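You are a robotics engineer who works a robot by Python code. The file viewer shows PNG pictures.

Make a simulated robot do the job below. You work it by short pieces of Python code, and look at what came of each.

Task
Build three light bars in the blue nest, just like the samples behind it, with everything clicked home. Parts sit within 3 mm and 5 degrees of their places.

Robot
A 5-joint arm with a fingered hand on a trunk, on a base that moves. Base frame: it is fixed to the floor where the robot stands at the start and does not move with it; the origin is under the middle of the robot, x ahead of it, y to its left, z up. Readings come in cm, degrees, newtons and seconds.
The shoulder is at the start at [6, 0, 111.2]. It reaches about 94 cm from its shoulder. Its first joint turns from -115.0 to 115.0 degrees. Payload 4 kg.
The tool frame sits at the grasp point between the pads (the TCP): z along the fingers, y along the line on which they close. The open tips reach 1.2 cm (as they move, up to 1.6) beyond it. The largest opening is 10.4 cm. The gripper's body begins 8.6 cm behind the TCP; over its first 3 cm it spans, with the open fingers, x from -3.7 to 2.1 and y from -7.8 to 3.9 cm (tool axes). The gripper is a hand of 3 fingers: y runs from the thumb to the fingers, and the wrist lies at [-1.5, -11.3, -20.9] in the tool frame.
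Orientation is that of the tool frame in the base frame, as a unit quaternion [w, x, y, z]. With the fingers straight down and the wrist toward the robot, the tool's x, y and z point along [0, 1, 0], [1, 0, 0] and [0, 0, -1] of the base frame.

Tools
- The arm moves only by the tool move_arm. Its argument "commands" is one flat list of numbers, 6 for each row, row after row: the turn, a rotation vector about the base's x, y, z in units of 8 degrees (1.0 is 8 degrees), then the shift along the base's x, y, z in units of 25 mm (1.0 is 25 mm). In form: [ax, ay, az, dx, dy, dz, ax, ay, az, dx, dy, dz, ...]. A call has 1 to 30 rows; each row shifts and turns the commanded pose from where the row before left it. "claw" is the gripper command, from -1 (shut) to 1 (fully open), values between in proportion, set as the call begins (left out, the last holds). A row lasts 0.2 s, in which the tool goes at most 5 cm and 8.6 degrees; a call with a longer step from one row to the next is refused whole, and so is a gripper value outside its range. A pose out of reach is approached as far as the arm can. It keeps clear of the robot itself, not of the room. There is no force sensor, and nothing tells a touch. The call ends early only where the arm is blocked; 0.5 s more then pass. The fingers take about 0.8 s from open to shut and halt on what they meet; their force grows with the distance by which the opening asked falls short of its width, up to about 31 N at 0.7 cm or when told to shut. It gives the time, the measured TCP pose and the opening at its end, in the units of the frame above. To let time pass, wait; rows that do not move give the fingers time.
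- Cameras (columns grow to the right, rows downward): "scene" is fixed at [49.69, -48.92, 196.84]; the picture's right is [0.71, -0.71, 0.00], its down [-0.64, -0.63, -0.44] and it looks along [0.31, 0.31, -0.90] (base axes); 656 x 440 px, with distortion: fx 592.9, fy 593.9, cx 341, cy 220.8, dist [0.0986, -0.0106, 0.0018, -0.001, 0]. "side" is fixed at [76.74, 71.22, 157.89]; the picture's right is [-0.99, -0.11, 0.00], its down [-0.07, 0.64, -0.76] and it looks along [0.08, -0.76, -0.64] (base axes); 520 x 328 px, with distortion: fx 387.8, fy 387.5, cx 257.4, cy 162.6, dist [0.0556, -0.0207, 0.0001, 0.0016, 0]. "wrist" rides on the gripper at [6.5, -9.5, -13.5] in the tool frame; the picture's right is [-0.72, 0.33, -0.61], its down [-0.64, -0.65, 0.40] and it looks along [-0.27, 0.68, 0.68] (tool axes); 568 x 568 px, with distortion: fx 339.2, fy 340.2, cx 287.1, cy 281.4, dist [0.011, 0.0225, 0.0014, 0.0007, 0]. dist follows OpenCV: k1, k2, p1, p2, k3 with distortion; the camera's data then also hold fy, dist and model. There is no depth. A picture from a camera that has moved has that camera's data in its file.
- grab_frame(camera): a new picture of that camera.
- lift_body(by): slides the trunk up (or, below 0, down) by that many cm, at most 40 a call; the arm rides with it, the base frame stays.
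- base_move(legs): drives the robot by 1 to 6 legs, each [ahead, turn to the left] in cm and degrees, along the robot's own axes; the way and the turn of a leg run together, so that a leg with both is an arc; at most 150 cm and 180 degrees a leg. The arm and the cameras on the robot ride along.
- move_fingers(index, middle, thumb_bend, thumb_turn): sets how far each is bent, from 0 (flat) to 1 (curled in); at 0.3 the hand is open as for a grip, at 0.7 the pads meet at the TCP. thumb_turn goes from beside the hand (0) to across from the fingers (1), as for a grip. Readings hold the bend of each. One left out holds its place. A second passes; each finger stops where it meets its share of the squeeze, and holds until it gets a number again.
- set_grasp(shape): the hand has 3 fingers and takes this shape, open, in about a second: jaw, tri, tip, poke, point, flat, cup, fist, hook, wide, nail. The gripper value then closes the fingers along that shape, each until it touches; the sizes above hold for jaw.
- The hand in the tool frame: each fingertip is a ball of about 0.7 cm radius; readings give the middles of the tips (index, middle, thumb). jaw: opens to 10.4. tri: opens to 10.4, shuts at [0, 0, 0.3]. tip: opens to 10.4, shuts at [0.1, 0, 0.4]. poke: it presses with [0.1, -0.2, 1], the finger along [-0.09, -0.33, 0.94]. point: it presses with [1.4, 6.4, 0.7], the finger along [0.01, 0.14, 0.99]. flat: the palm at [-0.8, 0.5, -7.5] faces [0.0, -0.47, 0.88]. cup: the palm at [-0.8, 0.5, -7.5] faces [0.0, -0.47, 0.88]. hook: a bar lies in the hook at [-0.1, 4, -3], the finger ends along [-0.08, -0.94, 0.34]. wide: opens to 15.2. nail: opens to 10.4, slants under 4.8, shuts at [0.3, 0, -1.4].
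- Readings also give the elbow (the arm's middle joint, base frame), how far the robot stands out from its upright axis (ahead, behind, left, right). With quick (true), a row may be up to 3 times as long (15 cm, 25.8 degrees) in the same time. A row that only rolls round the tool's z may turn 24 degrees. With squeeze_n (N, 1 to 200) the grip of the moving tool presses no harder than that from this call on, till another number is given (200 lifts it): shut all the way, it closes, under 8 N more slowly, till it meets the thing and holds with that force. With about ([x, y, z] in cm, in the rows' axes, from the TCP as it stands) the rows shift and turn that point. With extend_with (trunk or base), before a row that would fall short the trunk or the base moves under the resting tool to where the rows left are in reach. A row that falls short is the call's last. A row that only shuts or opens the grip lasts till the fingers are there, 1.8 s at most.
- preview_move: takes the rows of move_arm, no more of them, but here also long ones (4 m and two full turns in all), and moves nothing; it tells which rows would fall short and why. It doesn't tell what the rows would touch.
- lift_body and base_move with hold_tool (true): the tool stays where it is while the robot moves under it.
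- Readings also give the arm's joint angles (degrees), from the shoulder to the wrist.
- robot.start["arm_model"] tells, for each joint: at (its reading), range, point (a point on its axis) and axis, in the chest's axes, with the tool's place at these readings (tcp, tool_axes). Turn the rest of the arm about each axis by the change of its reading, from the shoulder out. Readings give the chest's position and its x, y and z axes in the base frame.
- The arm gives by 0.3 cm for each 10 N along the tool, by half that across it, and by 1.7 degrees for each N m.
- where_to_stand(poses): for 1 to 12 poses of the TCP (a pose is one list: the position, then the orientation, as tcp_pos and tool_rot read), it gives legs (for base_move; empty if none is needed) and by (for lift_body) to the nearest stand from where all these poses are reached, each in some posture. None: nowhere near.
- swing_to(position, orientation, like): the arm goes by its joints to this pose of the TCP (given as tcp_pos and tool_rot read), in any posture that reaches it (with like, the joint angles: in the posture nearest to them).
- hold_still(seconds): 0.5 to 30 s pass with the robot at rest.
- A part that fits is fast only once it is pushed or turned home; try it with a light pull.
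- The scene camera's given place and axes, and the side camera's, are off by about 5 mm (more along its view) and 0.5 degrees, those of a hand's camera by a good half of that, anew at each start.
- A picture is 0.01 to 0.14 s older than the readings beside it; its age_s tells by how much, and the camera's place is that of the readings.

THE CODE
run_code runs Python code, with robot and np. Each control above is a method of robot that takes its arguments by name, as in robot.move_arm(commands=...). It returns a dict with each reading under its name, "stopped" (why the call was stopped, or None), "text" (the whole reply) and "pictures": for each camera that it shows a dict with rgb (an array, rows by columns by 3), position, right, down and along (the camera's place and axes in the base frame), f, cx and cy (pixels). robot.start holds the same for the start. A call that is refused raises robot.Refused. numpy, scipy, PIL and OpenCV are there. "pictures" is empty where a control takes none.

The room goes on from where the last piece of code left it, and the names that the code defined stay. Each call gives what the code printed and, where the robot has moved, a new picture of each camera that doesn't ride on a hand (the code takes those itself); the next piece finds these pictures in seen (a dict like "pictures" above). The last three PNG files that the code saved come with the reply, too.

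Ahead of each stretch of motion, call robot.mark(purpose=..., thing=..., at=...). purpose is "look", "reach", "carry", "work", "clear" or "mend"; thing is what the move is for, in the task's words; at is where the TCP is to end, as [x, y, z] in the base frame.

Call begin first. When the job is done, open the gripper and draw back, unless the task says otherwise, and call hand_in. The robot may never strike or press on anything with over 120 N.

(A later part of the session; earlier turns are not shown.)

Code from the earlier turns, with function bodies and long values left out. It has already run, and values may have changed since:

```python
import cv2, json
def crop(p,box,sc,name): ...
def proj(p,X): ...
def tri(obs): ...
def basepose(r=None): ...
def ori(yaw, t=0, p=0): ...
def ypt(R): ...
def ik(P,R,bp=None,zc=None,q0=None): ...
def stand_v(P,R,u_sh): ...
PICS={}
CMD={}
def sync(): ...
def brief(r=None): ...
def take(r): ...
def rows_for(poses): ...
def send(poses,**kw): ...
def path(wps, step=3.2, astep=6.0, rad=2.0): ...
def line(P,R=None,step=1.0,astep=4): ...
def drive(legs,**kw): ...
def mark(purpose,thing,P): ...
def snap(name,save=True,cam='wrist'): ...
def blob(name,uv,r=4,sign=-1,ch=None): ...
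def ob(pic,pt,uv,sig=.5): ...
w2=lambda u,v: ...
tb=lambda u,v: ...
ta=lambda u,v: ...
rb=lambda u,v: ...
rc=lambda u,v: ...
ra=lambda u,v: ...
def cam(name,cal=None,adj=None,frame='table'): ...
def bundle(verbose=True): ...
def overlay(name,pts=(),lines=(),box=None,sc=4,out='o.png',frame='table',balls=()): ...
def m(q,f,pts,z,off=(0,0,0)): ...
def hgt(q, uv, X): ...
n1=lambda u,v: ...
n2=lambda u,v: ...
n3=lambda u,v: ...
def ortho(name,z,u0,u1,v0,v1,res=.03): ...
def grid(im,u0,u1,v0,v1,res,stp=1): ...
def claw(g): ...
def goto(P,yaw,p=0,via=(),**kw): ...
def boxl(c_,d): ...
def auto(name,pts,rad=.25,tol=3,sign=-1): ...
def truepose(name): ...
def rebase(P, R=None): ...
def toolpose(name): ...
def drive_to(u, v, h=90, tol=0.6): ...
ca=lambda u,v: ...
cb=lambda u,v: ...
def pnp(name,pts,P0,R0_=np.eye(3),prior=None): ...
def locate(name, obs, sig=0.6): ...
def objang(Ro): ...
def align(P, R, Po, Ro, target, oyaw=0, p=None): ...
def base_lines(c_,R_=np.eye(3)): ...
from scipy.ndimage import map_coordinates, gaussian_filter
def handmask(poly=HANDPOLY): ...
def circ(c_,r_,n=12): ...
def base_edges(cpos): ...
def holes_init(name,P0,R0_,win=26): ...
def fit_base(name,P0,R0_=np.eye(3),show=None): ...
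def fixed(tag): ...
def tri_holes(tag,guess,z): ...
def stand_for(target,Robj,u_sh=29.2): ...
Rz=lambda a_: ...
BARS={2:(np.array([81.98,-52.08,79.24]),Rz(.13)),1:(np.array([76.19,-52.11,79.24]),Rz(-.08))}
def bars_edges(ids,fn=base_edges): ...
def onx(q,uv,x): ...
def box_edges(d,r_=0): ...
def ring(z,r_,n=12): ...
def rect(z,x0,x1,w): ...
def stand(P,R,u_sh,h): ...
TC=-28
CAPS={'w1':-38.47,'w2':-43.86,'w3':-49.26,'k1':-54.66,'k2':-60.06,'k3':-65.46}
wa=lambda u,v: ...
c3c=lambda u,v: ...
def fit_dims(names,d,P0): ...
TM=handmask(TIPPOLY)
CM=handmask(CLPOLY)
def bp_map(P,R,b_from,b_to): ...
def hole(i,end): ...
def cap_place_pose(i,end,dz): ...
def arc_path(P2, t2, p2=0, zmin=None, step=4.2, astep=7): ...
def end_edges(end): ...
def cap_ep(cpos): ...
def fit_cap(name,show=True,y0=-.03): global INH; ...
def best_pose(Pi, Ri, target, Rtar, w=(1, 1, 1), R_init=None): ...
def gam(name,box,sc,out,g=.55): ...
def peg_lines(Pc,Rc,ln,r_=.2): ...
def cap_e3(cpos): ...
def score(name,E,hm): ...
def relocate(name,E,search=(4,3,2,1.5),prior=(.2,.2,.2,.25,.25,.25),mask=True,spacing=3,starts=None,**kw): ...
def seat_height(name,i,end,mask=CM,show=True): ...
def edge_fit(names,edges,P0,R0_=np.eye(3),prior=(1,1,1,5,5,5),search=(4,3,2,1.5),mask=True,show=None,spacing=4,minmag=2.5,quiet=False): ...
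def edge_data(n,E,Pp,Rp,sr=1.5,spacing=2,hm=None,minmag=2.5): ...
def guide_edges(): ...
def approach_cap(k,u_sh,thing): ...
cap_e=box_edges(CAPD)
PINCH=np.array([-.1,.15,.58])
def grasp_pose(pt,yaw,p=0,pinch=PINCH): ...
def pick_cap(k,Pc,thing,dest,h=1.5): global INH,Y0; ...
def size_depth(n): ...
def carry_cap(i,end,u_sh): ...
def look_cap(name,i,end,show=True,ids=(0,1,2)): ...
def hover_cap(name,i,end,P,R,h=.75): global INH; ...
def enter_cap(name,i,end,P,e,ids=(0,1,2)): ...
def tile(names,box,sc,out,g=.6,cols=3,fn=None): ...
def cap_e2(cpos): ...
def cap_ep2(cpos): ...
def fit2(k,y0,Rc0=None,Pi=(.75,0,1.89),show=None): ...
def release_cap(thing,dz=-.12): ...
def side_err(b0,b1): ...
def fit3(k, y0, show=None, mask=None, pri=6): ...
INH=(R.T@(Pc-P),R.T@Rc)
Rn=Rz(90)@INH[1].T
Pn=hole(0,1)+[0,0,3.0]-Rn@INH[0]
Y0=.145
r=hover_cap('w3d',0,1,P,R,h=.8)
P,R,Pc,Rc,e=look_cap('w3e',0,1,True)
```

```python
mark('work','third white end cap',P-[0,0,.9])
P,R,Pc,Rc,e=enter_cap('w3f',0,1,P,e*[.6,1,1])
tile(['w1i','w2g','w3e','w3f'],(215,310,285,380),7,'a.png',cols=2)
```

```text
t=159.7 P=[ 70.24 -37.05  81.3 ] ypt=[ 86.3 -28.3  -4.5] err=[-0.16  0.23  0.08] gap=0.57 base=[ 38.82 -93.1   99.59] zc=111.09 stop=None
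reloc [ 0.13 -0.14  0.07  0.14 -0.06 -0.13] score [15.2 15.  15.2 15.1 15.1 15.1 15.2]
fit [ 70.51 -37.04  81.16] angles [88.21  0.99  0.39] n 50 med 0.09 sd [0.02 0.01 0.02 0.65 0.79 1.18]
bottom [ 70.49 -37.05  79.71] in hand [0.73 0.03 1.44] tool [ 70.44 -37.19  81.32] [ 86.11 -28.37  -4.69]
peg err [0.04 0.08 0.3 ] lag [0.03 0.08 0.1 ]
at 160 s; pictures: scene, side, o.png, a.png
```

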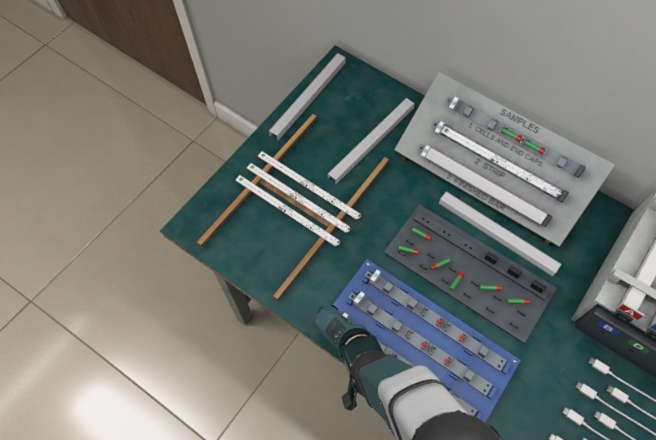

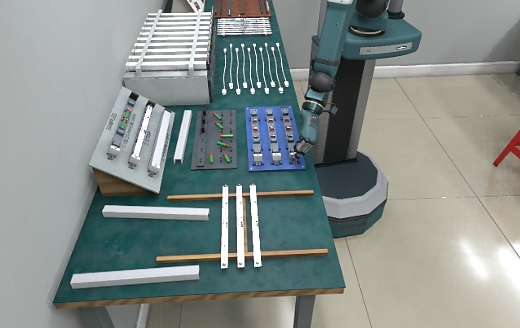

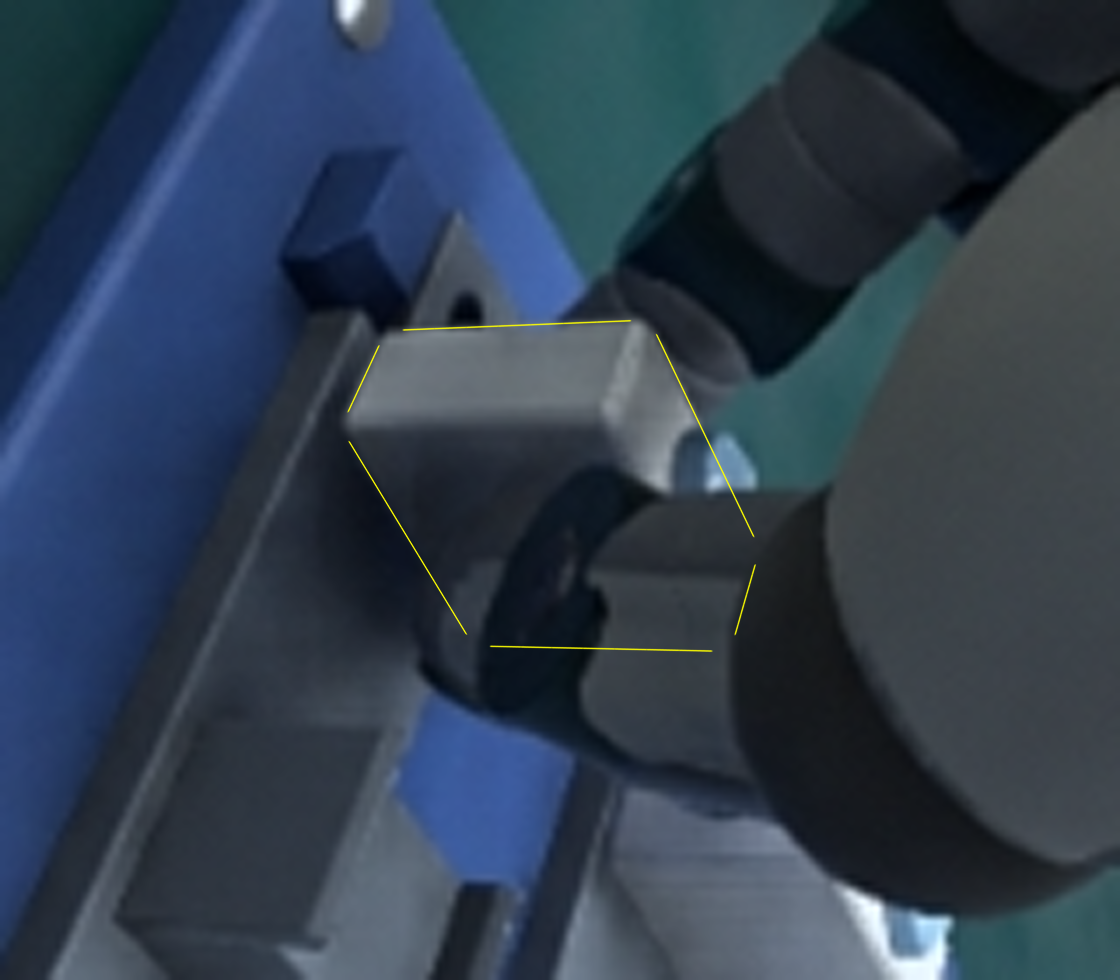

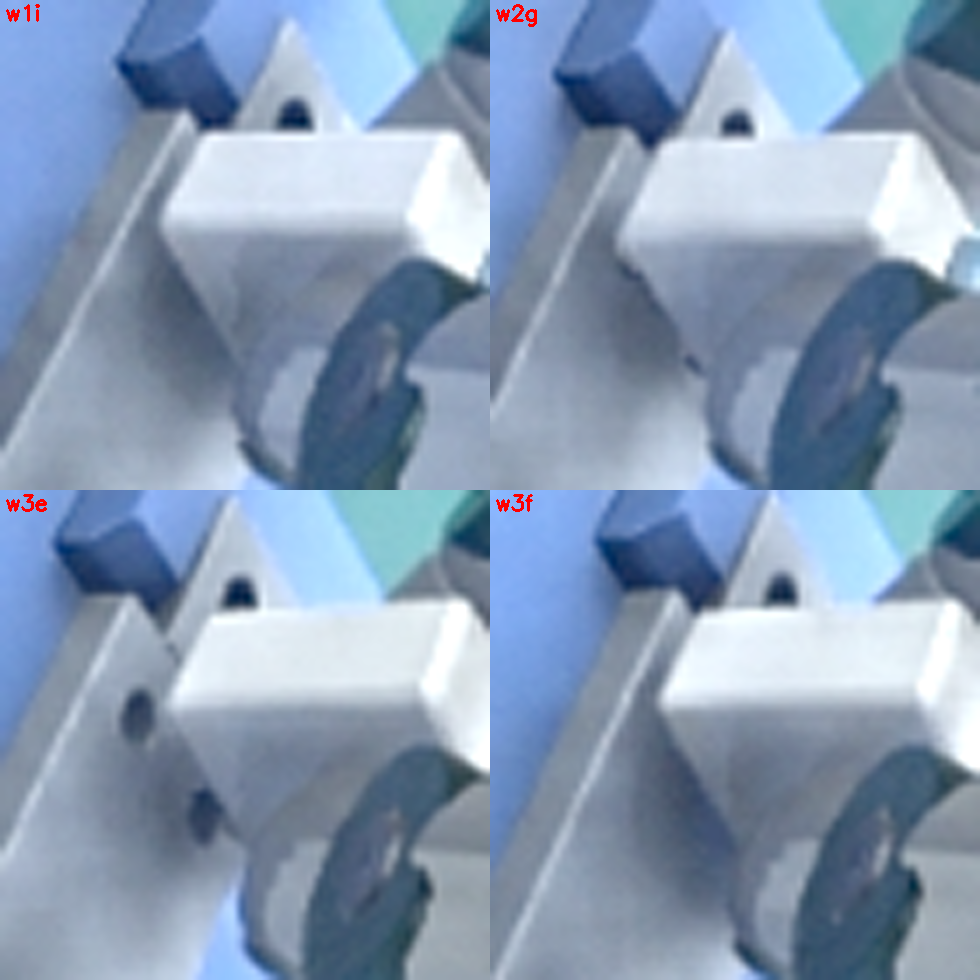

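```python
def home_cap(name,i,end,P,e):
    rebase(P); Rn=CMD['R']; Ps=P-[e[0]*.3,e[1]*.5,e[2]-.1]
    r=send([(Ps-[0,0,z_],Rn) for z_ in (.1,.45,.8,1.0,1.0)]+[(Ps+[0,0,z_],Rn) for z_ in (-.4,.15)],squeeze_n=28)
    p=snap(name,False); P,R=relocate(name,bars_edges([j for j in range(3) if j!=i],end_edges(end))+guide_edges(),mask=CM,spacing=2,prior=(.3,.3,.3,.15,.15,.15))
    Pc,Rc=fit_cap(name,False,y0=Y0); print('cap',Pc-hole(i,end))
    Pb,Rb=edge_fit(name,[np.array(l)-[0,14.9*end,0] for l in end_edges(end)(None) if len(l)<5],hole(i,end)+[0,0,.1],BARS[i][1],prior=(.02,.05,.3,.5,.1,.1),mask=CM,spacing=2,search=(4,3,2,1.5)); print('plate',Pb-hole(i,end))
    return P,Pc
P,Pc=home_cap('w3g',0,1,P,e)
tile(['w1l','w2j','w3f','w3g'],(195,300,285,390),6,'a.png',cols=2)
```

```text
t=161.5 P=[ 70.04 -37.13  81.11] ypt=[ 86.3 -28.2  -4.5] err=[-0.39  0.11 -0.17] gap=0.5 base=[ 38.82 -93.09  99.58] zc=111.07 stop=None
reloc [ 0.28 -0.05  0.07  0.13  0.05 -0.14] score [15.9 15.9 15.9 15.9]
fit [ 70.46 -37.05  81.06] angles [88.34  0.63  0.06] n 48 med 0.11 sd [0.02 0.01 0.02 0.69 0.85 1.21]
bottom [ 70.45 -37.06  79.61] in hand [0.7  0.04 1.43] tool [ 70.38 -37.21  81.2 ] [ 86.1  -28.21  -4.75]
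cap [0.   0.07 0.19]
fit [ 70.43 -37.04  79.45] angles [ 0.03 -0.18 -0.  ] n 143 med 0.11 sd [0.02 0.05 0.02 0.1  0.1  0.1 ]
plate [-0.01  0.09  0.03]
at 162 s; pictures: scene, side, a.png
```

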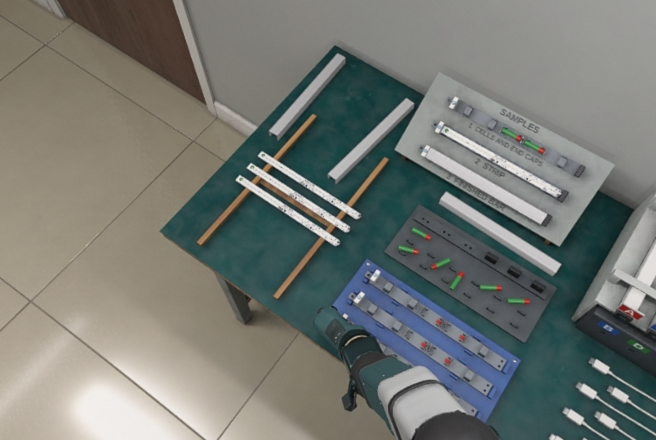

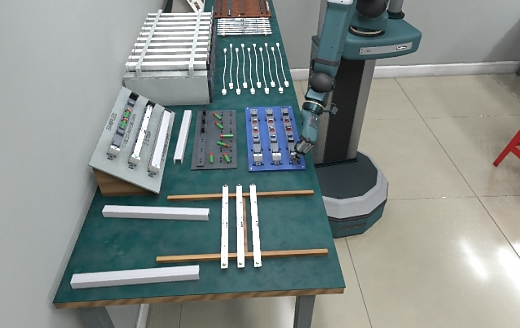

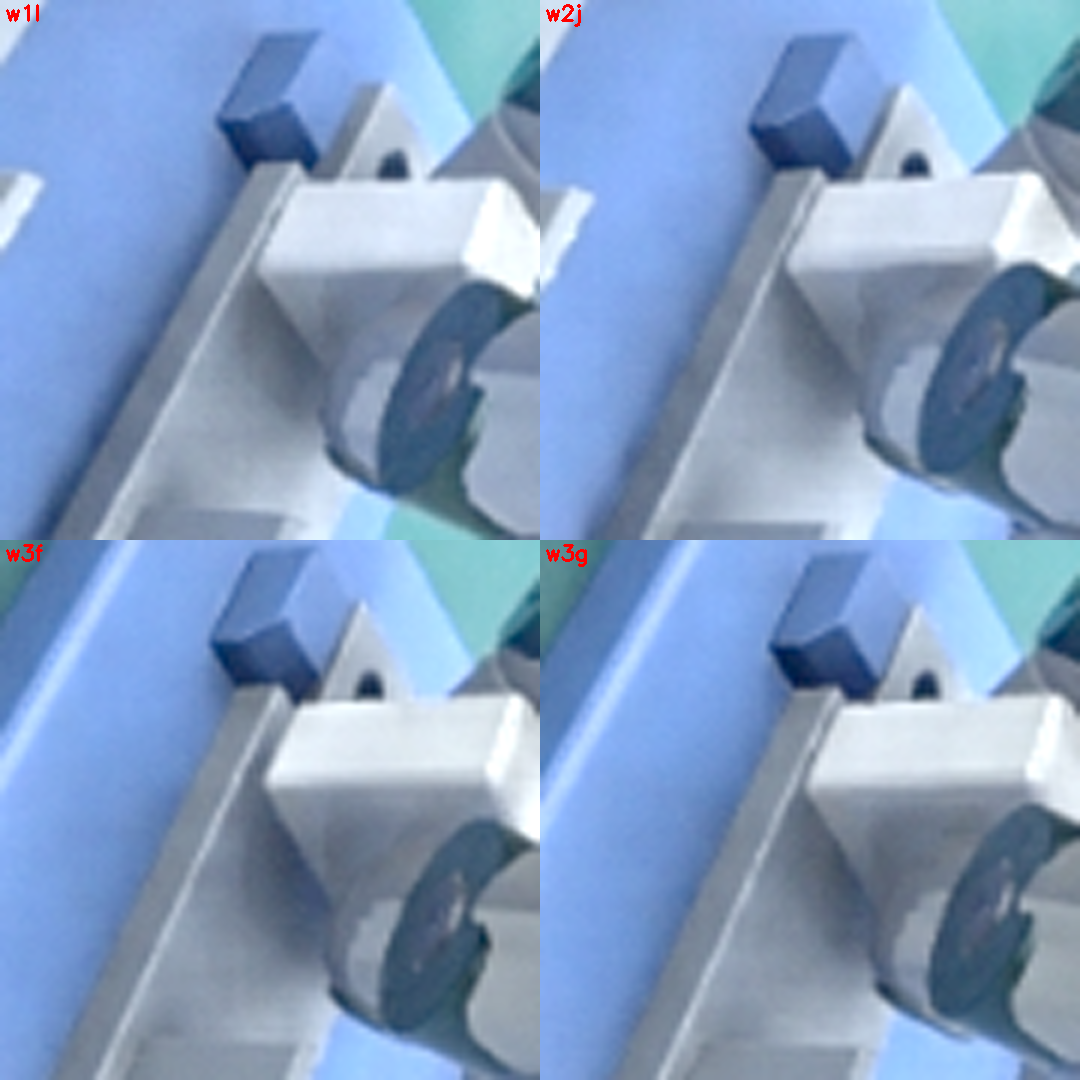

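```python
r=send([(CMD['P']+[0,0,.2],CMD['R'])])
def pull_look(name,i,end):
    p=snap(name,False); P,R=relocate(name,bars_edges([j for j in range(3) if j!=i],end_edges(end))+guide_edges(),mask=CM,spacing=2,prior=(.3,.3,.3,.15,.15,.15))
    Pc,Rc=fit_cap(name,False,y0=Y0); print('cap',Pc-hole(i,end))
    Pb,Rb=edge_fit(name,[np.array(l)-[0,14.9*end,0] for l in end_edges(end)(None) if len(l)<5],hole(i,end)+[0,0,.1],BARS[i][1],prior=(.02,.05,.3,.5,.1,.1),mask=CM,spacing=2,search=(4,3,2,1.5)); print('plate',Pb-hole(i,end))
    return P,Pc
pull_look('w3h',0,1)
tile(['w3g','w3h'],(195,300,285,390),6,'a.png',cols=2)
```

```text
t=162.1 P=[ 70.11 -37.11  81.43] ypt=[ 86.3 -28.2  -4.6] err=[-0.31  0.12 -0.05] gap=0.5 base=[ 38.82 -93.1   99.59] zc=111.09 stop=None
reloc [ 0.2  -0.01  0.03  0.11  0.16 -0.17] score [15.9 15.9 15.9 15.9]
fit [ 70.43 -37.02  81.31] angles [88.66  0.58 -0.16] n 49 med 0.1 sd [0.02 0.01 0.02 0.65 0.82 1.17]
bottom [ 70.41 -37.02  79.86] in hand [0.7  0.05 1.43] tool [ 70.35 -37.18  81.44] [ 86.11 -28.15  -4.74]
cap [-0.03  0.11  0.44]
fit [ 70.45 -37.17  79.65] angles [ 0.02  0.21 -0.01] n 141 med 0.11 sd [0.02 0.03 0.02 0.1  0.1  0.1 ]
plate [ 0.   -0.04  0.23]
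at 162 s; pictures: scene, side, a.png
```

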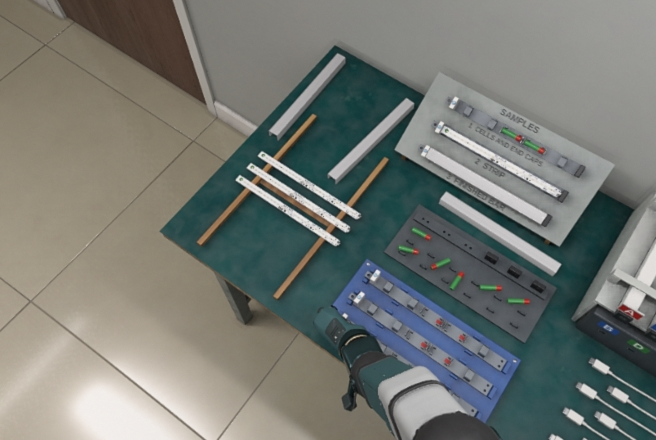

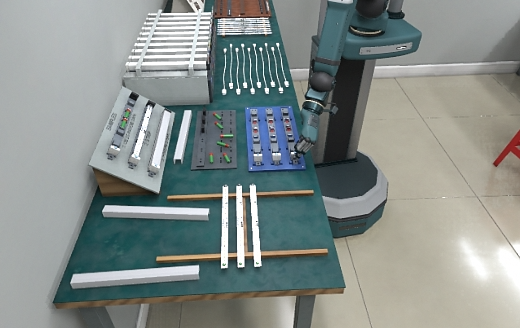

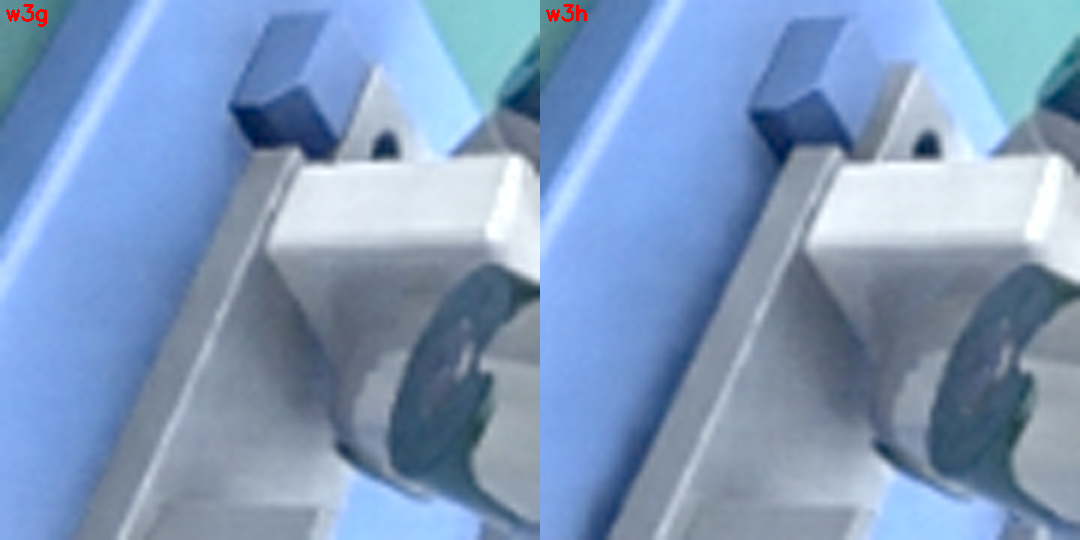

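```python
r=release_cap('third white end cap',dz=-.27)
p=snap('w3i',False); P,R=relocate('w3i',bars_edges((0,1,2),end_edges(1))+guide_edges(),mask=TM,spacing=2,prior=(.3,.3,.3,.15,.15,.15))
print(seat_height('w3i',0,1,mask=TM,show=False))
def pick_us(k):
    G=np.array([100.25,CAPS[k]+.07,81.0]); c_=[(abs(side_err(basepose(),stand(G,ori(0,TC),us,78))[0]),us) for us in np.arange(36,40.6,.25)]; print(min(c_)); return min(c_)[1]
p=approach_cap('k1',pick_us('k1'),'first black end cap')
Pc,Rc=edge_fit('k1a',cap_e,[100.35,CAPS['k1']-.15,79.05],prior=(.3,.3,.1,.05,.05,.05),mask=TM,spacing=1.5,search=(7,4,2,1.5),minmag=1.5,show=dict(box=(130,250,330,450),sc=5))
gam('k1a',(160,280,280,400),8,'a.png')
```

```text
t=162.8 P=[ 70.16 -37.21  81.09] ypt=[ 86.3 -28.2  -4.5] err=[-0.27  0.03 -0.12] gap=0.41 base=[ 38.8  -93.11  99.59] zc=111.1 stop=None
t=164.0 P=[ 70.16 -37.21  81.06] ypt=[ 86.3 -28.2  -4.5] err=[-0.27  0.03 -0.15] gap=2.15 base=[ 38.82 -93.1   99.59] zc=111.09 stop=None
t=165.1 P=[ 70.23 -37.06  85.27] ypt=[ 86.3 -28.3  -4.5] err=[-0.19  0.18 -0.14] gap=2.15 base=[ 38.82 -93.09  99.59] zc=111.09 stop=None
reloc [ 0.13 -0.09  0.08  0.12  0.07 -0.19] score [17.2 17.2 17.2 16.5 17.2 17.2 17.2 17.2]
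fit [ 70.44 -37.    79.59] angles [90.53  0.61 -0.45] n 83 med 0.19 sd [0.01 0.01 0.02 0.41 0.56 0.34]
[-0.    0.13  0.17]
(np.float64(1.064414196513473), np.float64(40.5))
[ 39.25 -21.8   78.  ] [[np.float64(71.70738333129145), np.float64(-21.589372008019993)]]
t=168.9 P=[89.54 20.08 85.25] ypt=[ 65.3 -28.2  -4.3] err=[0. 0. 0.] gap=2.15 base=[ 40.27 -20.76  78.42] zc=111.11 stop=None
t=172.9 P=[100.17 -54.53  84.33] ypt=[ -0.2 -29.1  -0.1] err=[-0.08  0.06  0.03] gap=2.15 base=[ 40.19 -20.74  78.41] zc=111.14 stop=None
18 [[-0.01, 1.75, 0.4], [-0.78, -0.39, -4.75], [-0.01, -1.94, 0.32]] [111.4, 55.4, 0.0, 82.9, 0.0, -4.2, -42.7]
fit [100.44 -54.96  78.84] angles [ 0.02 -0.    0.  ] n 85 med 0.15 sd [0.03 0.04 0.04 0.05 0.05 0.05]
at 173 s; pictures: scene, side, o.png, a.png
```

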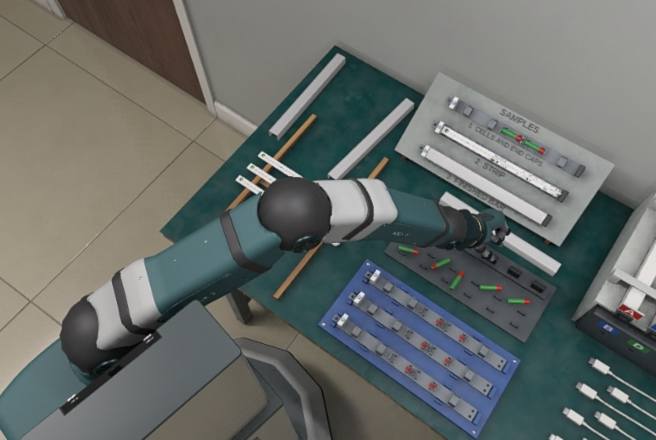

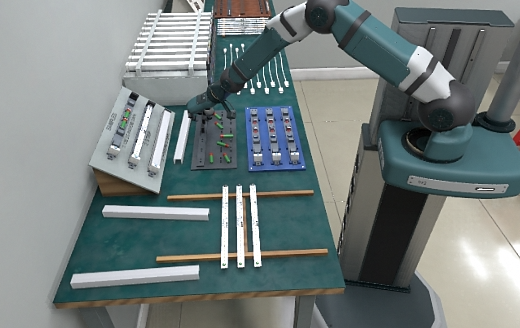

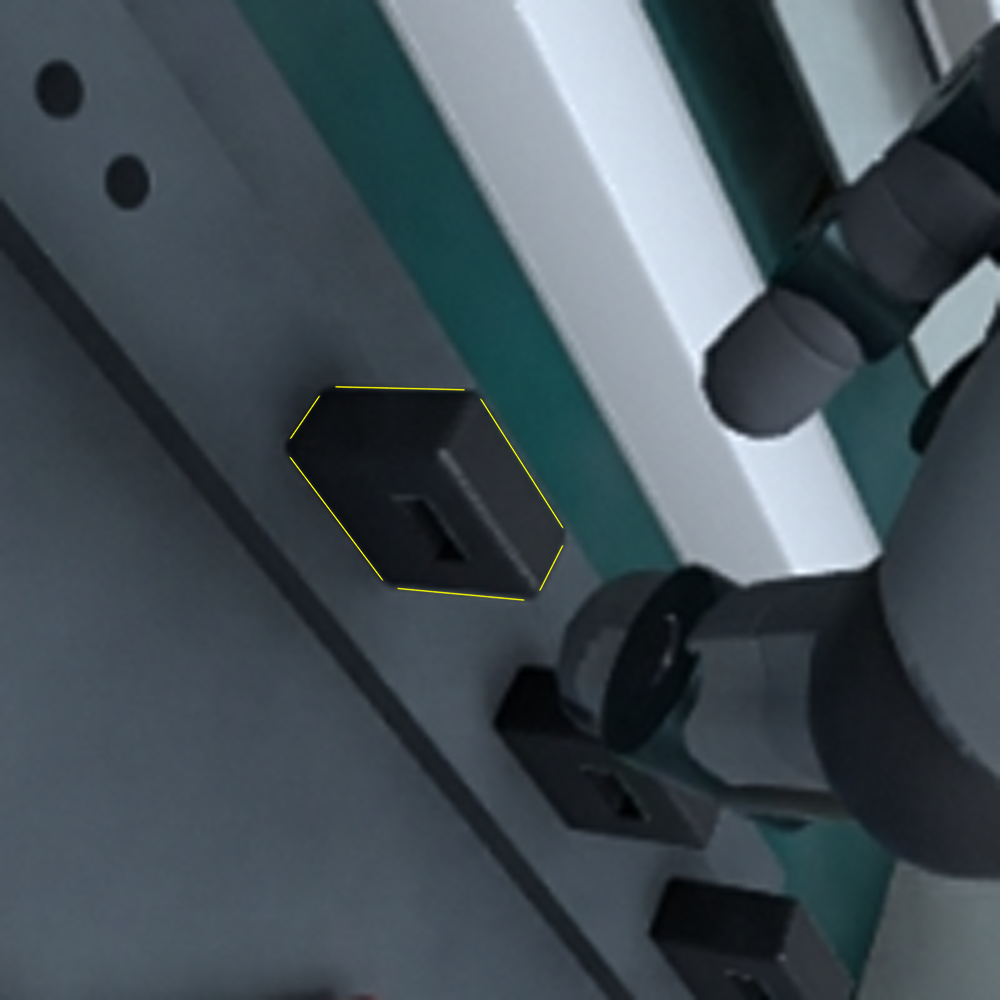

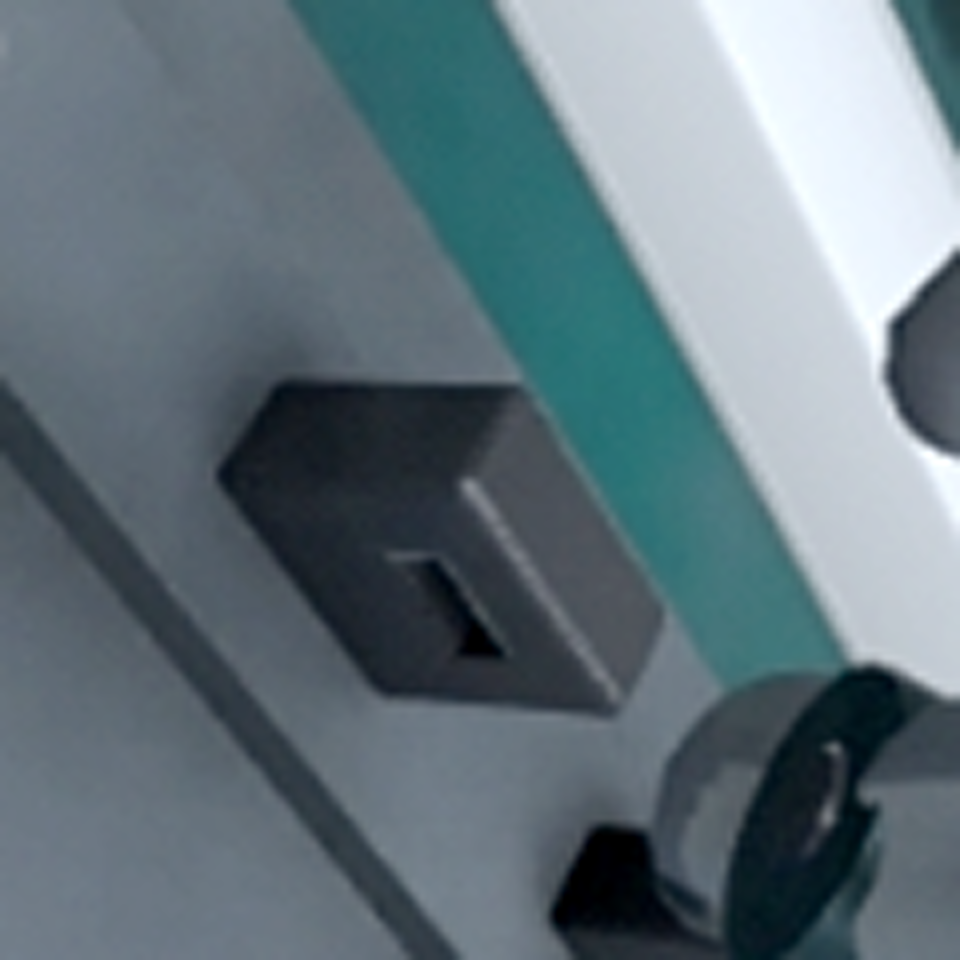

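```python
for i in range(3):
    try: print(i,seat_height('w3i',i,1,mask=TM,show=False))
    except Exception as ex: print(i,ex)
tile(['w1m','w2k','w3i'],(165,305,245,385),6,'a.png',g=1)
gam('w3i',(120,280,300,480),5,'b.png')
```

```text
fit [ 70.44 -37.    79.59] angles [90.53  0.61 -0.45] n 83 med 0.19 sd [0.01 0.01 0.02 0.41 0.56 0.34]
0 [-0.    0.13  0.17]
fit [ 76.23 -37.05  79.6 ] angles [88.31 -0.37  0.51] n 41 med 0.16 sd [0.01 0.01 0.02 0.69 0.76 0.49]
1 [-0.01  0.13  0.18]
fit [ 81.98 -37.11  79.64] angles [91.55  0.46 -0.02] n 60 med 0.19 sd [0.01 0.01 0.02 0.53 0.68 0.35]
2 [-0.    0.04  0.22]
at 173 s; pictures: a.png, b.png
```

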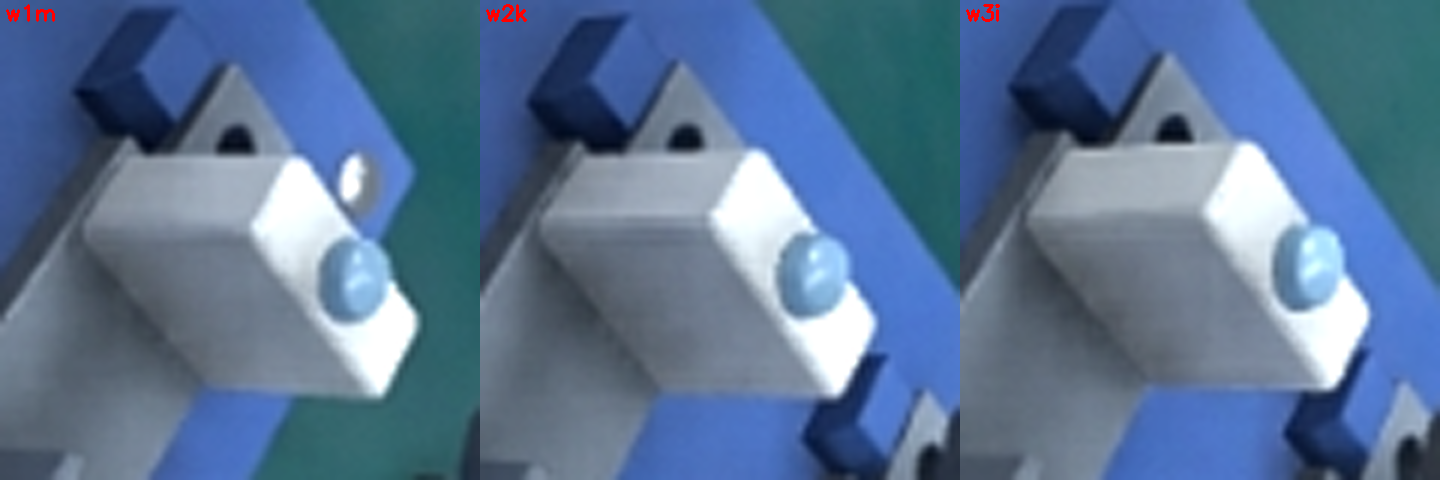

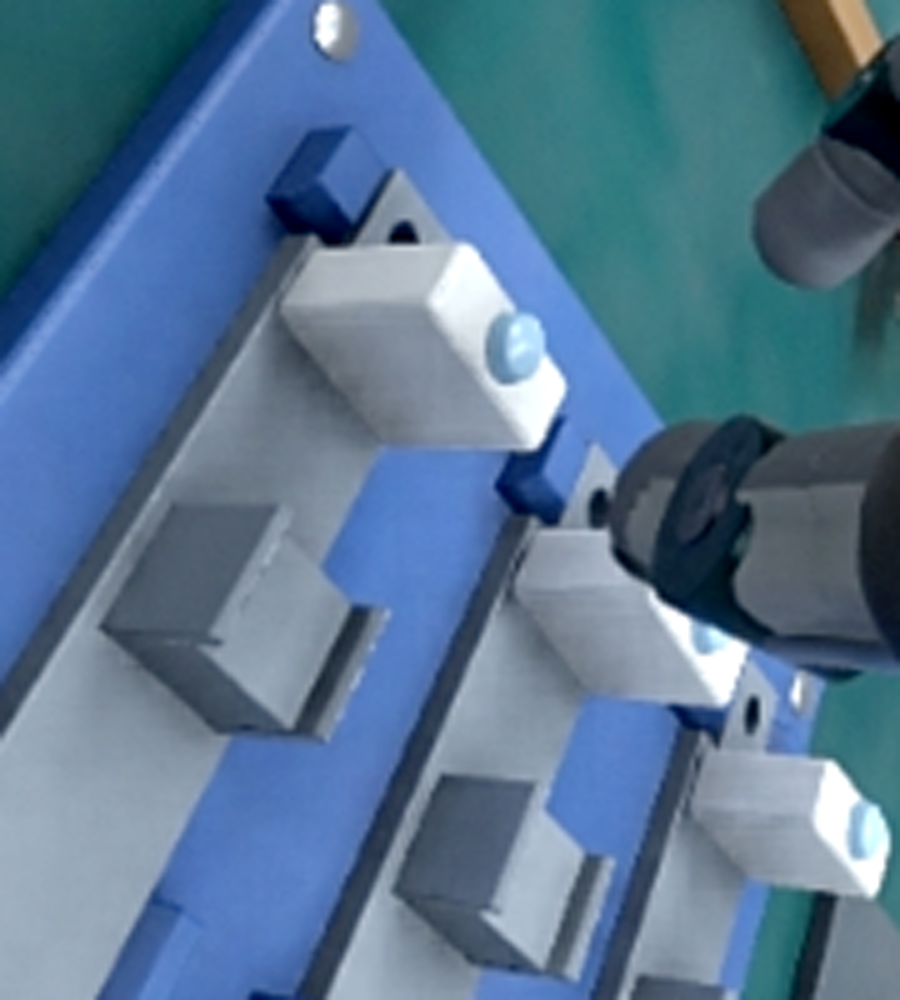

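```python
q=cam('k1a')
def ray(q,uv):
    K=np.array([[q['f'],0,q['cx']],[0,q.get('fy',q['f']),q['cy']],[0,0,1]]); x=cv2.undistortPoints(np.array([[uv]],float),K,np.array(q['dist'],float))[0,0]
    d=np.array(q['along'])+x[0]*np.array(q['right'])+x[1]*np.array(q['down']); return d/np.linalg.norm(d)
for uv in [(385,553),(435,555),(505,657),(455,658)]:
    d=ray(q,(160+uv[0]/8-.5,280+uv[1]/8-.5)); X=q['position']+d*((Pc[0]-.473)-q['position'][0])/d[0]; print(X-Pc)
Pc,Rc=edge_fit('k1a',cap_e,[100.35,CAPS['k1']-.15,79.02],prior=(.3,.3,.02,.05,.05,.05),mask=TM,spacing=1.5,search=(7,4,2,1.5),minmag=1.5)
def pick_cap(k,Pc,thing,dest,h=1.5):
    global INH,Y0
    P,R=truepose(k+'a'); rebase(P,R); G,Rg=grasp_pose(Pc+[0,0,h],0); print(G,ypt(Rg))
    r=send([(G+[0,0,z_],Rg) for z_ in (2.1,1.1,.4,0)])
    p=snap(k+'b',False); P,R=truepose(k+'b')
    Pc2,Rc=edge_fit(k+'b',cap_e,Pc,prior=(.15,.15,.03,.05,.05,.05),mask=TM,spacing=1.5,search=(5,3,2,1.5),minmag=1.5); e=(Pc2+Pc)/2+[0,0,h]-(P+R@PINCH); print('pinch err',e)
    assert np.abs(e).max()<.5
    if np.abs(e).max()<.22: e=e*0
    G=G+e
    if e.any(): send([(G,Rg)])
    r=send([(G,Rg)],claw=-1,squeeze_n=12); f_=np.array(r['fingertips']); print(f_)
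    assert r['finger_gap']>.45
    mark('carry',thing,dest)
    r=send([(G+[0,0,z_],Rg) for z_ in (.35,1.1,2.3,3.6)])
    assert r['finger_gap']>.4
    INH=(Rg.T@(Pc2-(P+e)),Rg.T.copy()); print('expected',INH[0])
    f_=np.array(r['fingertips']); Y0=.5*(.23+(f_[0,1]+f_[2,1])/2)+.5*.145; print('Y0',Y0)
    p=snap(k+'c',False); Pc,Rc=fit_cap(k+'c',y0=Y0); P,R=truepose(k+'c'); INH=(R.T@(Pc-P),R.T@Rc)
pick_cap('k1',Pc,'first black end cap',hole(2,-1)+[-.25,0,1.8],h=1.4)
gam('k1c',(220,300,330,400),9,'a.png')
```

```text
[-0.47  0.54  1.12]
[-0.47  0.55  1.58]
[-0.47 -0.6   1.57]
[-0.47 -0.66  1.07]
fit [100.34 -54.84  78.98] angles [ 0.02  0.   -0.01] n 86 med 0.25 sd [0.01 0.02 0.02 0.05 0.05 0.05]
[100.19 -54.47  80.83] [ -0.   -29.18   0.  ]
t=174.2 P=[100.39 -54.77  80.98] ypt=[ -0.2 -29.2  -0. ] err=[ 0.2  -0.31  0.15] gap=2.15 base=[ 40.19 -20.73  78.41] zc=111.14 stop=None
fit [100.65 -55.09  79.03] angles [ 0.01 -0.01  0.01] n 49 med 0.17 sd [0.03 0.03 0.03 0.05 0.05 0.05]
pinch err [-0.11  0.15 -0.11]
t=175.3 P=[100.39 -54.77  80.96] ypt=[ -0.2 -29.2  -0. ] err=[ 0.2  -0.31  0.13] gap=0.67 base=[ 40.19 -20.73  78.41] zc=111.14 stop=None
[[ 0.07  0.76  0.43]
 [-0.81 -0.42 -4.86]
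 [ 0.03 -1.21  0.35]]
t=176.7 P=[100.38 -54.59  84.56] ypt=[ -0.2 -29.2  -0. ] err=[ 0.19 -0.12  0.13] gap=0.53 base=[ 40.19 -20.73  78.41] zc=111.14 stop=None
expected [0.65 0.19 1.86]
Y0 0.12
fit [100.55 -54.63  84.3 ] angles [2.12 0.54 3.62] n 44 med 0.19 sd [0.01 0.02 0.02 0.97 0.7  1.29]
bottom [100.46 -54.62  82.85] in hand [0.81 0.02 1.49] tool [100.43 -54.6   84.54] [ -0.22 -29.2   -0.16]
at 177 s; pictures: scene, side, o.png, a.png
```

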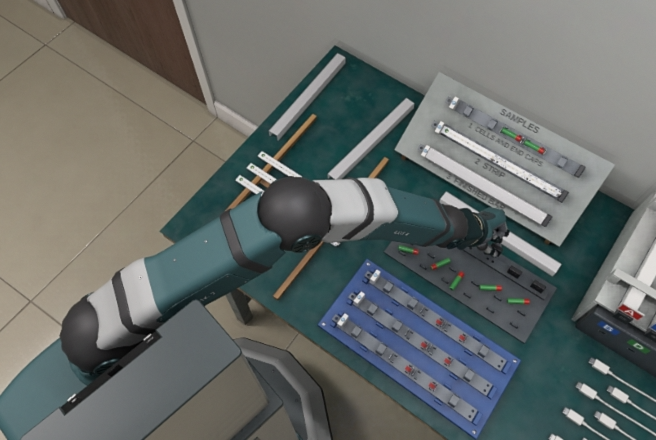

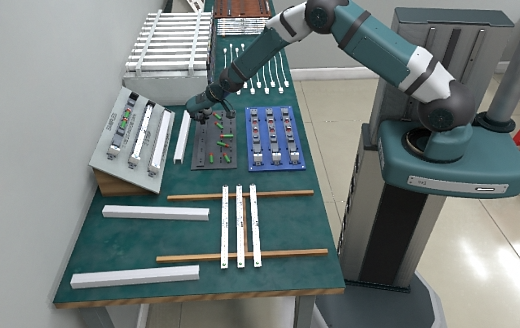

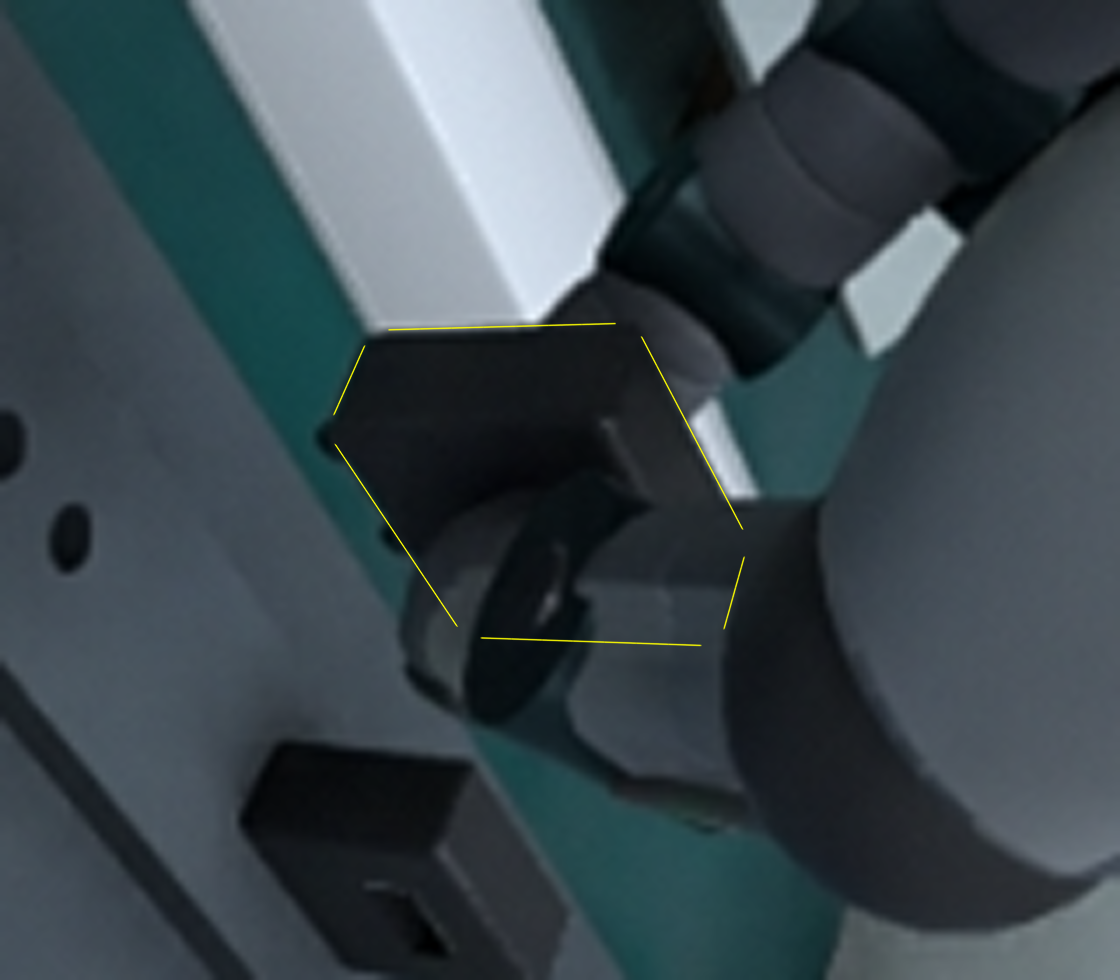

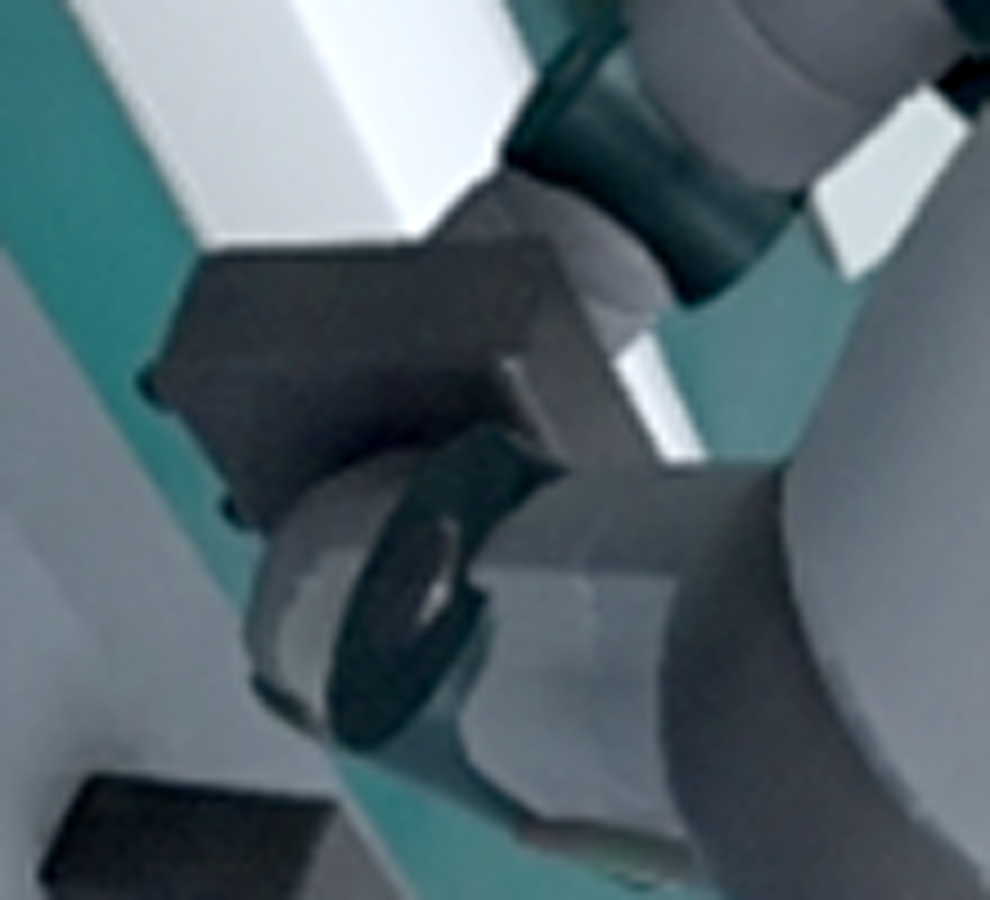

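```python
def gmag(k):
    g=gaussian_filter(np.log(PICS[k]['rgb'].astype(float).mean(2)+15),.8); return np.hypot(*np.gradient(g))
def shift_of(k,ref,box):
    x0,y0,x1,y1=box; A=gmag(ref)[y0:y1,x0:x1]; Bm=gmag(k); yy,xx=np.mgrid[y0:y1,x0:x1]; best=(-1,0,0)
    for dx in np.arange(-5,5.01,.2):
        for dy in np.arange(-5,5.01,.2):
            c_=np.corrcoef(A.ravel(),map_coordinates(Bm,[yy+dy,xx+dx],order=1).ravel())[0,1]
            if c_>best[0]: best=(c_,dx,dy)
    return np.round(best,2)
for k in ['w1c','w1e','w1i','w2c','w2e','w3c','w3e','k1c']:
    f_=np.array(PICS[k]['state']['fingertips']); print(k,shift_of(k,'w2c',(248,352,285,384)),shift_of(k,'w2c',(278,305,312,330)),f_[2],f_[0],PICS[k]['state']['finger_gap'])
P_,R_=truepose('k1c'); q=cam('k1c'); print([proj(q,P_+R_@np.array([0,-1,.3])+R_@d_)-proj(q,P_+R_@np.array([0,-1,.3])) for d_ in np.eye(3)*.1])
size_depth('k1c')
```

```text
w1c [ 0.92  1.   -1.6 ] [ 0.7  5.  -0.4] [ 0.01 -1.    0.23] [0.07 0.92 0.32] 0.92
w1e [ 0.64  0.   -3.  ] [ 0.53  5.   -0.6 ] [ 0.08 -0.95  0.21] [0.07 0.92 0.32] 0.83
w1i [ 0.61  0.8  -2.6 ] [ 0.53  5.   -0.8 ] [ 0.13 -1.02  0.2 ] [0.07 0.92 0.32] 0.9
w2c [1. 0. 0.] [1. 0. 0.] [-0.06 -1.16  0.17] [0.26 0.83 0.33] 0.63
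w2e [ 0.66 -2.2  -2.2 ] [ 0.57 -0.4  -0.4 ] [ 0.2  -1.06  0.15] [0.26 0.83 0.33] 0.64
w3c [ 0.89  0.8  -2.2 ] [ 0.78  1.8  -1.4 ] [-0.03 -1.    0.28] [0.16 0.87 0.39] 0.64
w3e [ 0.6  1.2 -2.4] [0.49 4.2  0.6 ] [-0.06 -1.02  0.29] [0.17 0.88 0.44] 0.57
k1c [ 0.8 -0.6 -1.2] [0.75 0.6  0.6 ] [ 0.08 -1.07  0.34] [0.21 0.8  0.38] 0.53
[array([[-1.47, -1.15]]), array([[ 0.73, -1.65]]), array([[-1.14,  0.46]])]
size-based k1c [0.13 0.07 0.15]
at 177 s; pictures: none, as the robot has not moved
```

```python
Y0=.08
Pc,Rc=fit_cap('k1c',False,y0=Y0); P,R=truepose('k1c'); INH=(R.T@(Pc-P),R.T@Rc)
fixed('n1'); q=cam('n1side')
for uv in [(380,78),(440,76),(515,74)]:
    d=ray(q,uv); print(q['position']-d*q['position'][2]/d[2])
for i in (2,1,0):
    Rn=Rz(90)@INH[1].T; Pn=hole(i,-1)+[0,0,5.0]-Rn@INH[0]
    for u2 in (38,40,41):
        b_=stand(Pn,Rn,u2,100); print(i,u2,b_,np.round(side_err(basepose(),b_),1),ik(Pn,Rn,b_)[0],bp_map(Pn,Rn,b_,basepose())[0])
```

```text
fit [100.51 -54.57  84.35] angles [3.2  0.84 3.64] n 44 med 0.19 sd [0.01 0.02 0.02 0.97 0.67 1.17]
bottom [100.42 -54.55  82.9 ] in hand [ 0.84 -0.02  1.41] tool [100.43 -54.6   84.54] [ -0.22 -29.2   -0.16]
[ -32.61 -235.54    0.  ]
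[ -83.34 -235.31    0.  ]
[-145.8  -233.97    0.  ]
2 38 [  39.04 -134.02  100.  ] [  -0.4 -113.3] [ 44.93  59.26  73.07  -1.69 -40.85] [104.85  25.7   86.06]
2 40 [  41.04 -131.15  100.  ] [  -2.4 -110.4] [ 44.93  54.27  83.53  -7.17 -40.85] [101.93  23.78  86.06]
2 41 [  42.04 -129.72  100.  ] [  -3.4 -109. ] [ 44.93  52.04  88.28  -9.69 -40.85] [100.48  22.81  86.06]
1 38 [  39.04 -125.68  100.  ] [  -0.3 -105. ] [ 44.93  46.37 100.6  -16.34 -40.85] [96.33 20.07 86.06]
1 40 [  41.04 -122.81  100.  ] [  -2.3 -102.1] [ 44.93  42.85 108.48 -20.7  -40.85] [93.42 18.15 86.06]
1 41 [  42.04 -121.38  100.  ] [  -3.2 -100.6] [ 44.93  41.21 112.24 -22.81 -40.85] [91.96 17.18 86.06]
0 38 [  39.04 -117.41  100.  ] [ -0.2 -96.7] [ 44.93  37.09 122.02 -28.48 -40.85] [87.97 14.54 86.06]
0 40 [  41.04 -114.55  100.  ] [ -2.2 -93.8] [ 44.93  34.41 128.79 -32.57 -40.85] [85.06 12.62 86.06]
0 41 [  42.04 -113.12  100.  ] [ -3.1 -92.3] [ 44.93  33.18 132.07 -34.62 -40.85] [83.6  11.65 86.06]
at 177 s; pictures: none, as the robot has not moved
```

```python
def carry_cap(i,end,u_sh=None,hz=5.0,go=True):
    Rn=Rz(90)@INH[1].T; Pn=hole(i,end)+[0,0,hz]-Rn@INH[0]
    if u_sh is None: u_sh=min([(abs(side_err(basepose(),stand(Pn,Rn,us,100))[0]-.3),us) for us in np.arange(36,41,.25)])[1]
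    b_=stand(Pn,Rn,u_sh,100); print(b_,ypt(Rn),ik(Pn,Rn,b_))
    Pp,Rp=bp_map(Pn,Rn,b_,basepose()); e=ypt(Rp); ps=arc_path(Pp,e[1],e[2],zmin=88,step=4.8,astep=8)
    print(np.round([p_[0] for p_ in ps[:10]],1).tolist())
    pv=robot.preview_move(commands=rows_for(ps))['text']; assert pv.startswith('every'),pv
    if not go: return
    r=send(ps); assert r['finger_gap']>.4
    legs=drive_to(*b_,tol=1.5); print(legs); return drive(legs)
carry_cap(2,-1,go=False)
qs=cam('n1side'); qc=cam('n1scene')
print(tri([qc,qs],[(424,151),(126,180)]) if False else '')
crop(PICS['n1scene'],(380,60,630,290),4,'a.png'); crop(PICS['n1side'],(80,80,240,210),6,'b.png')
```

```text
[  38.29 -135.09  100.  ] [ 84.46 -29.76  -4.4 ] (array([ 44.93,  61.37,  68.7 ,   0.57, -40.85]), np.float64(0.0009134592782937338))
[[101.6, -52.3, 85.1], [104.0, -48.4, 86.3], [106.4, -44.4, 87.3], [108.5, -40.1, 87.9], [110.3, -35.7, 88.0], [111.9, -31.2, 88.0], [113.2, -26.6, 88.0], [114.1, -21.9, 88.0], [114.7, -17.2, 88.0], [115.0, -12.4, 88.0]]
at 177 s; pictures: scene, side, a.png, b.png
```

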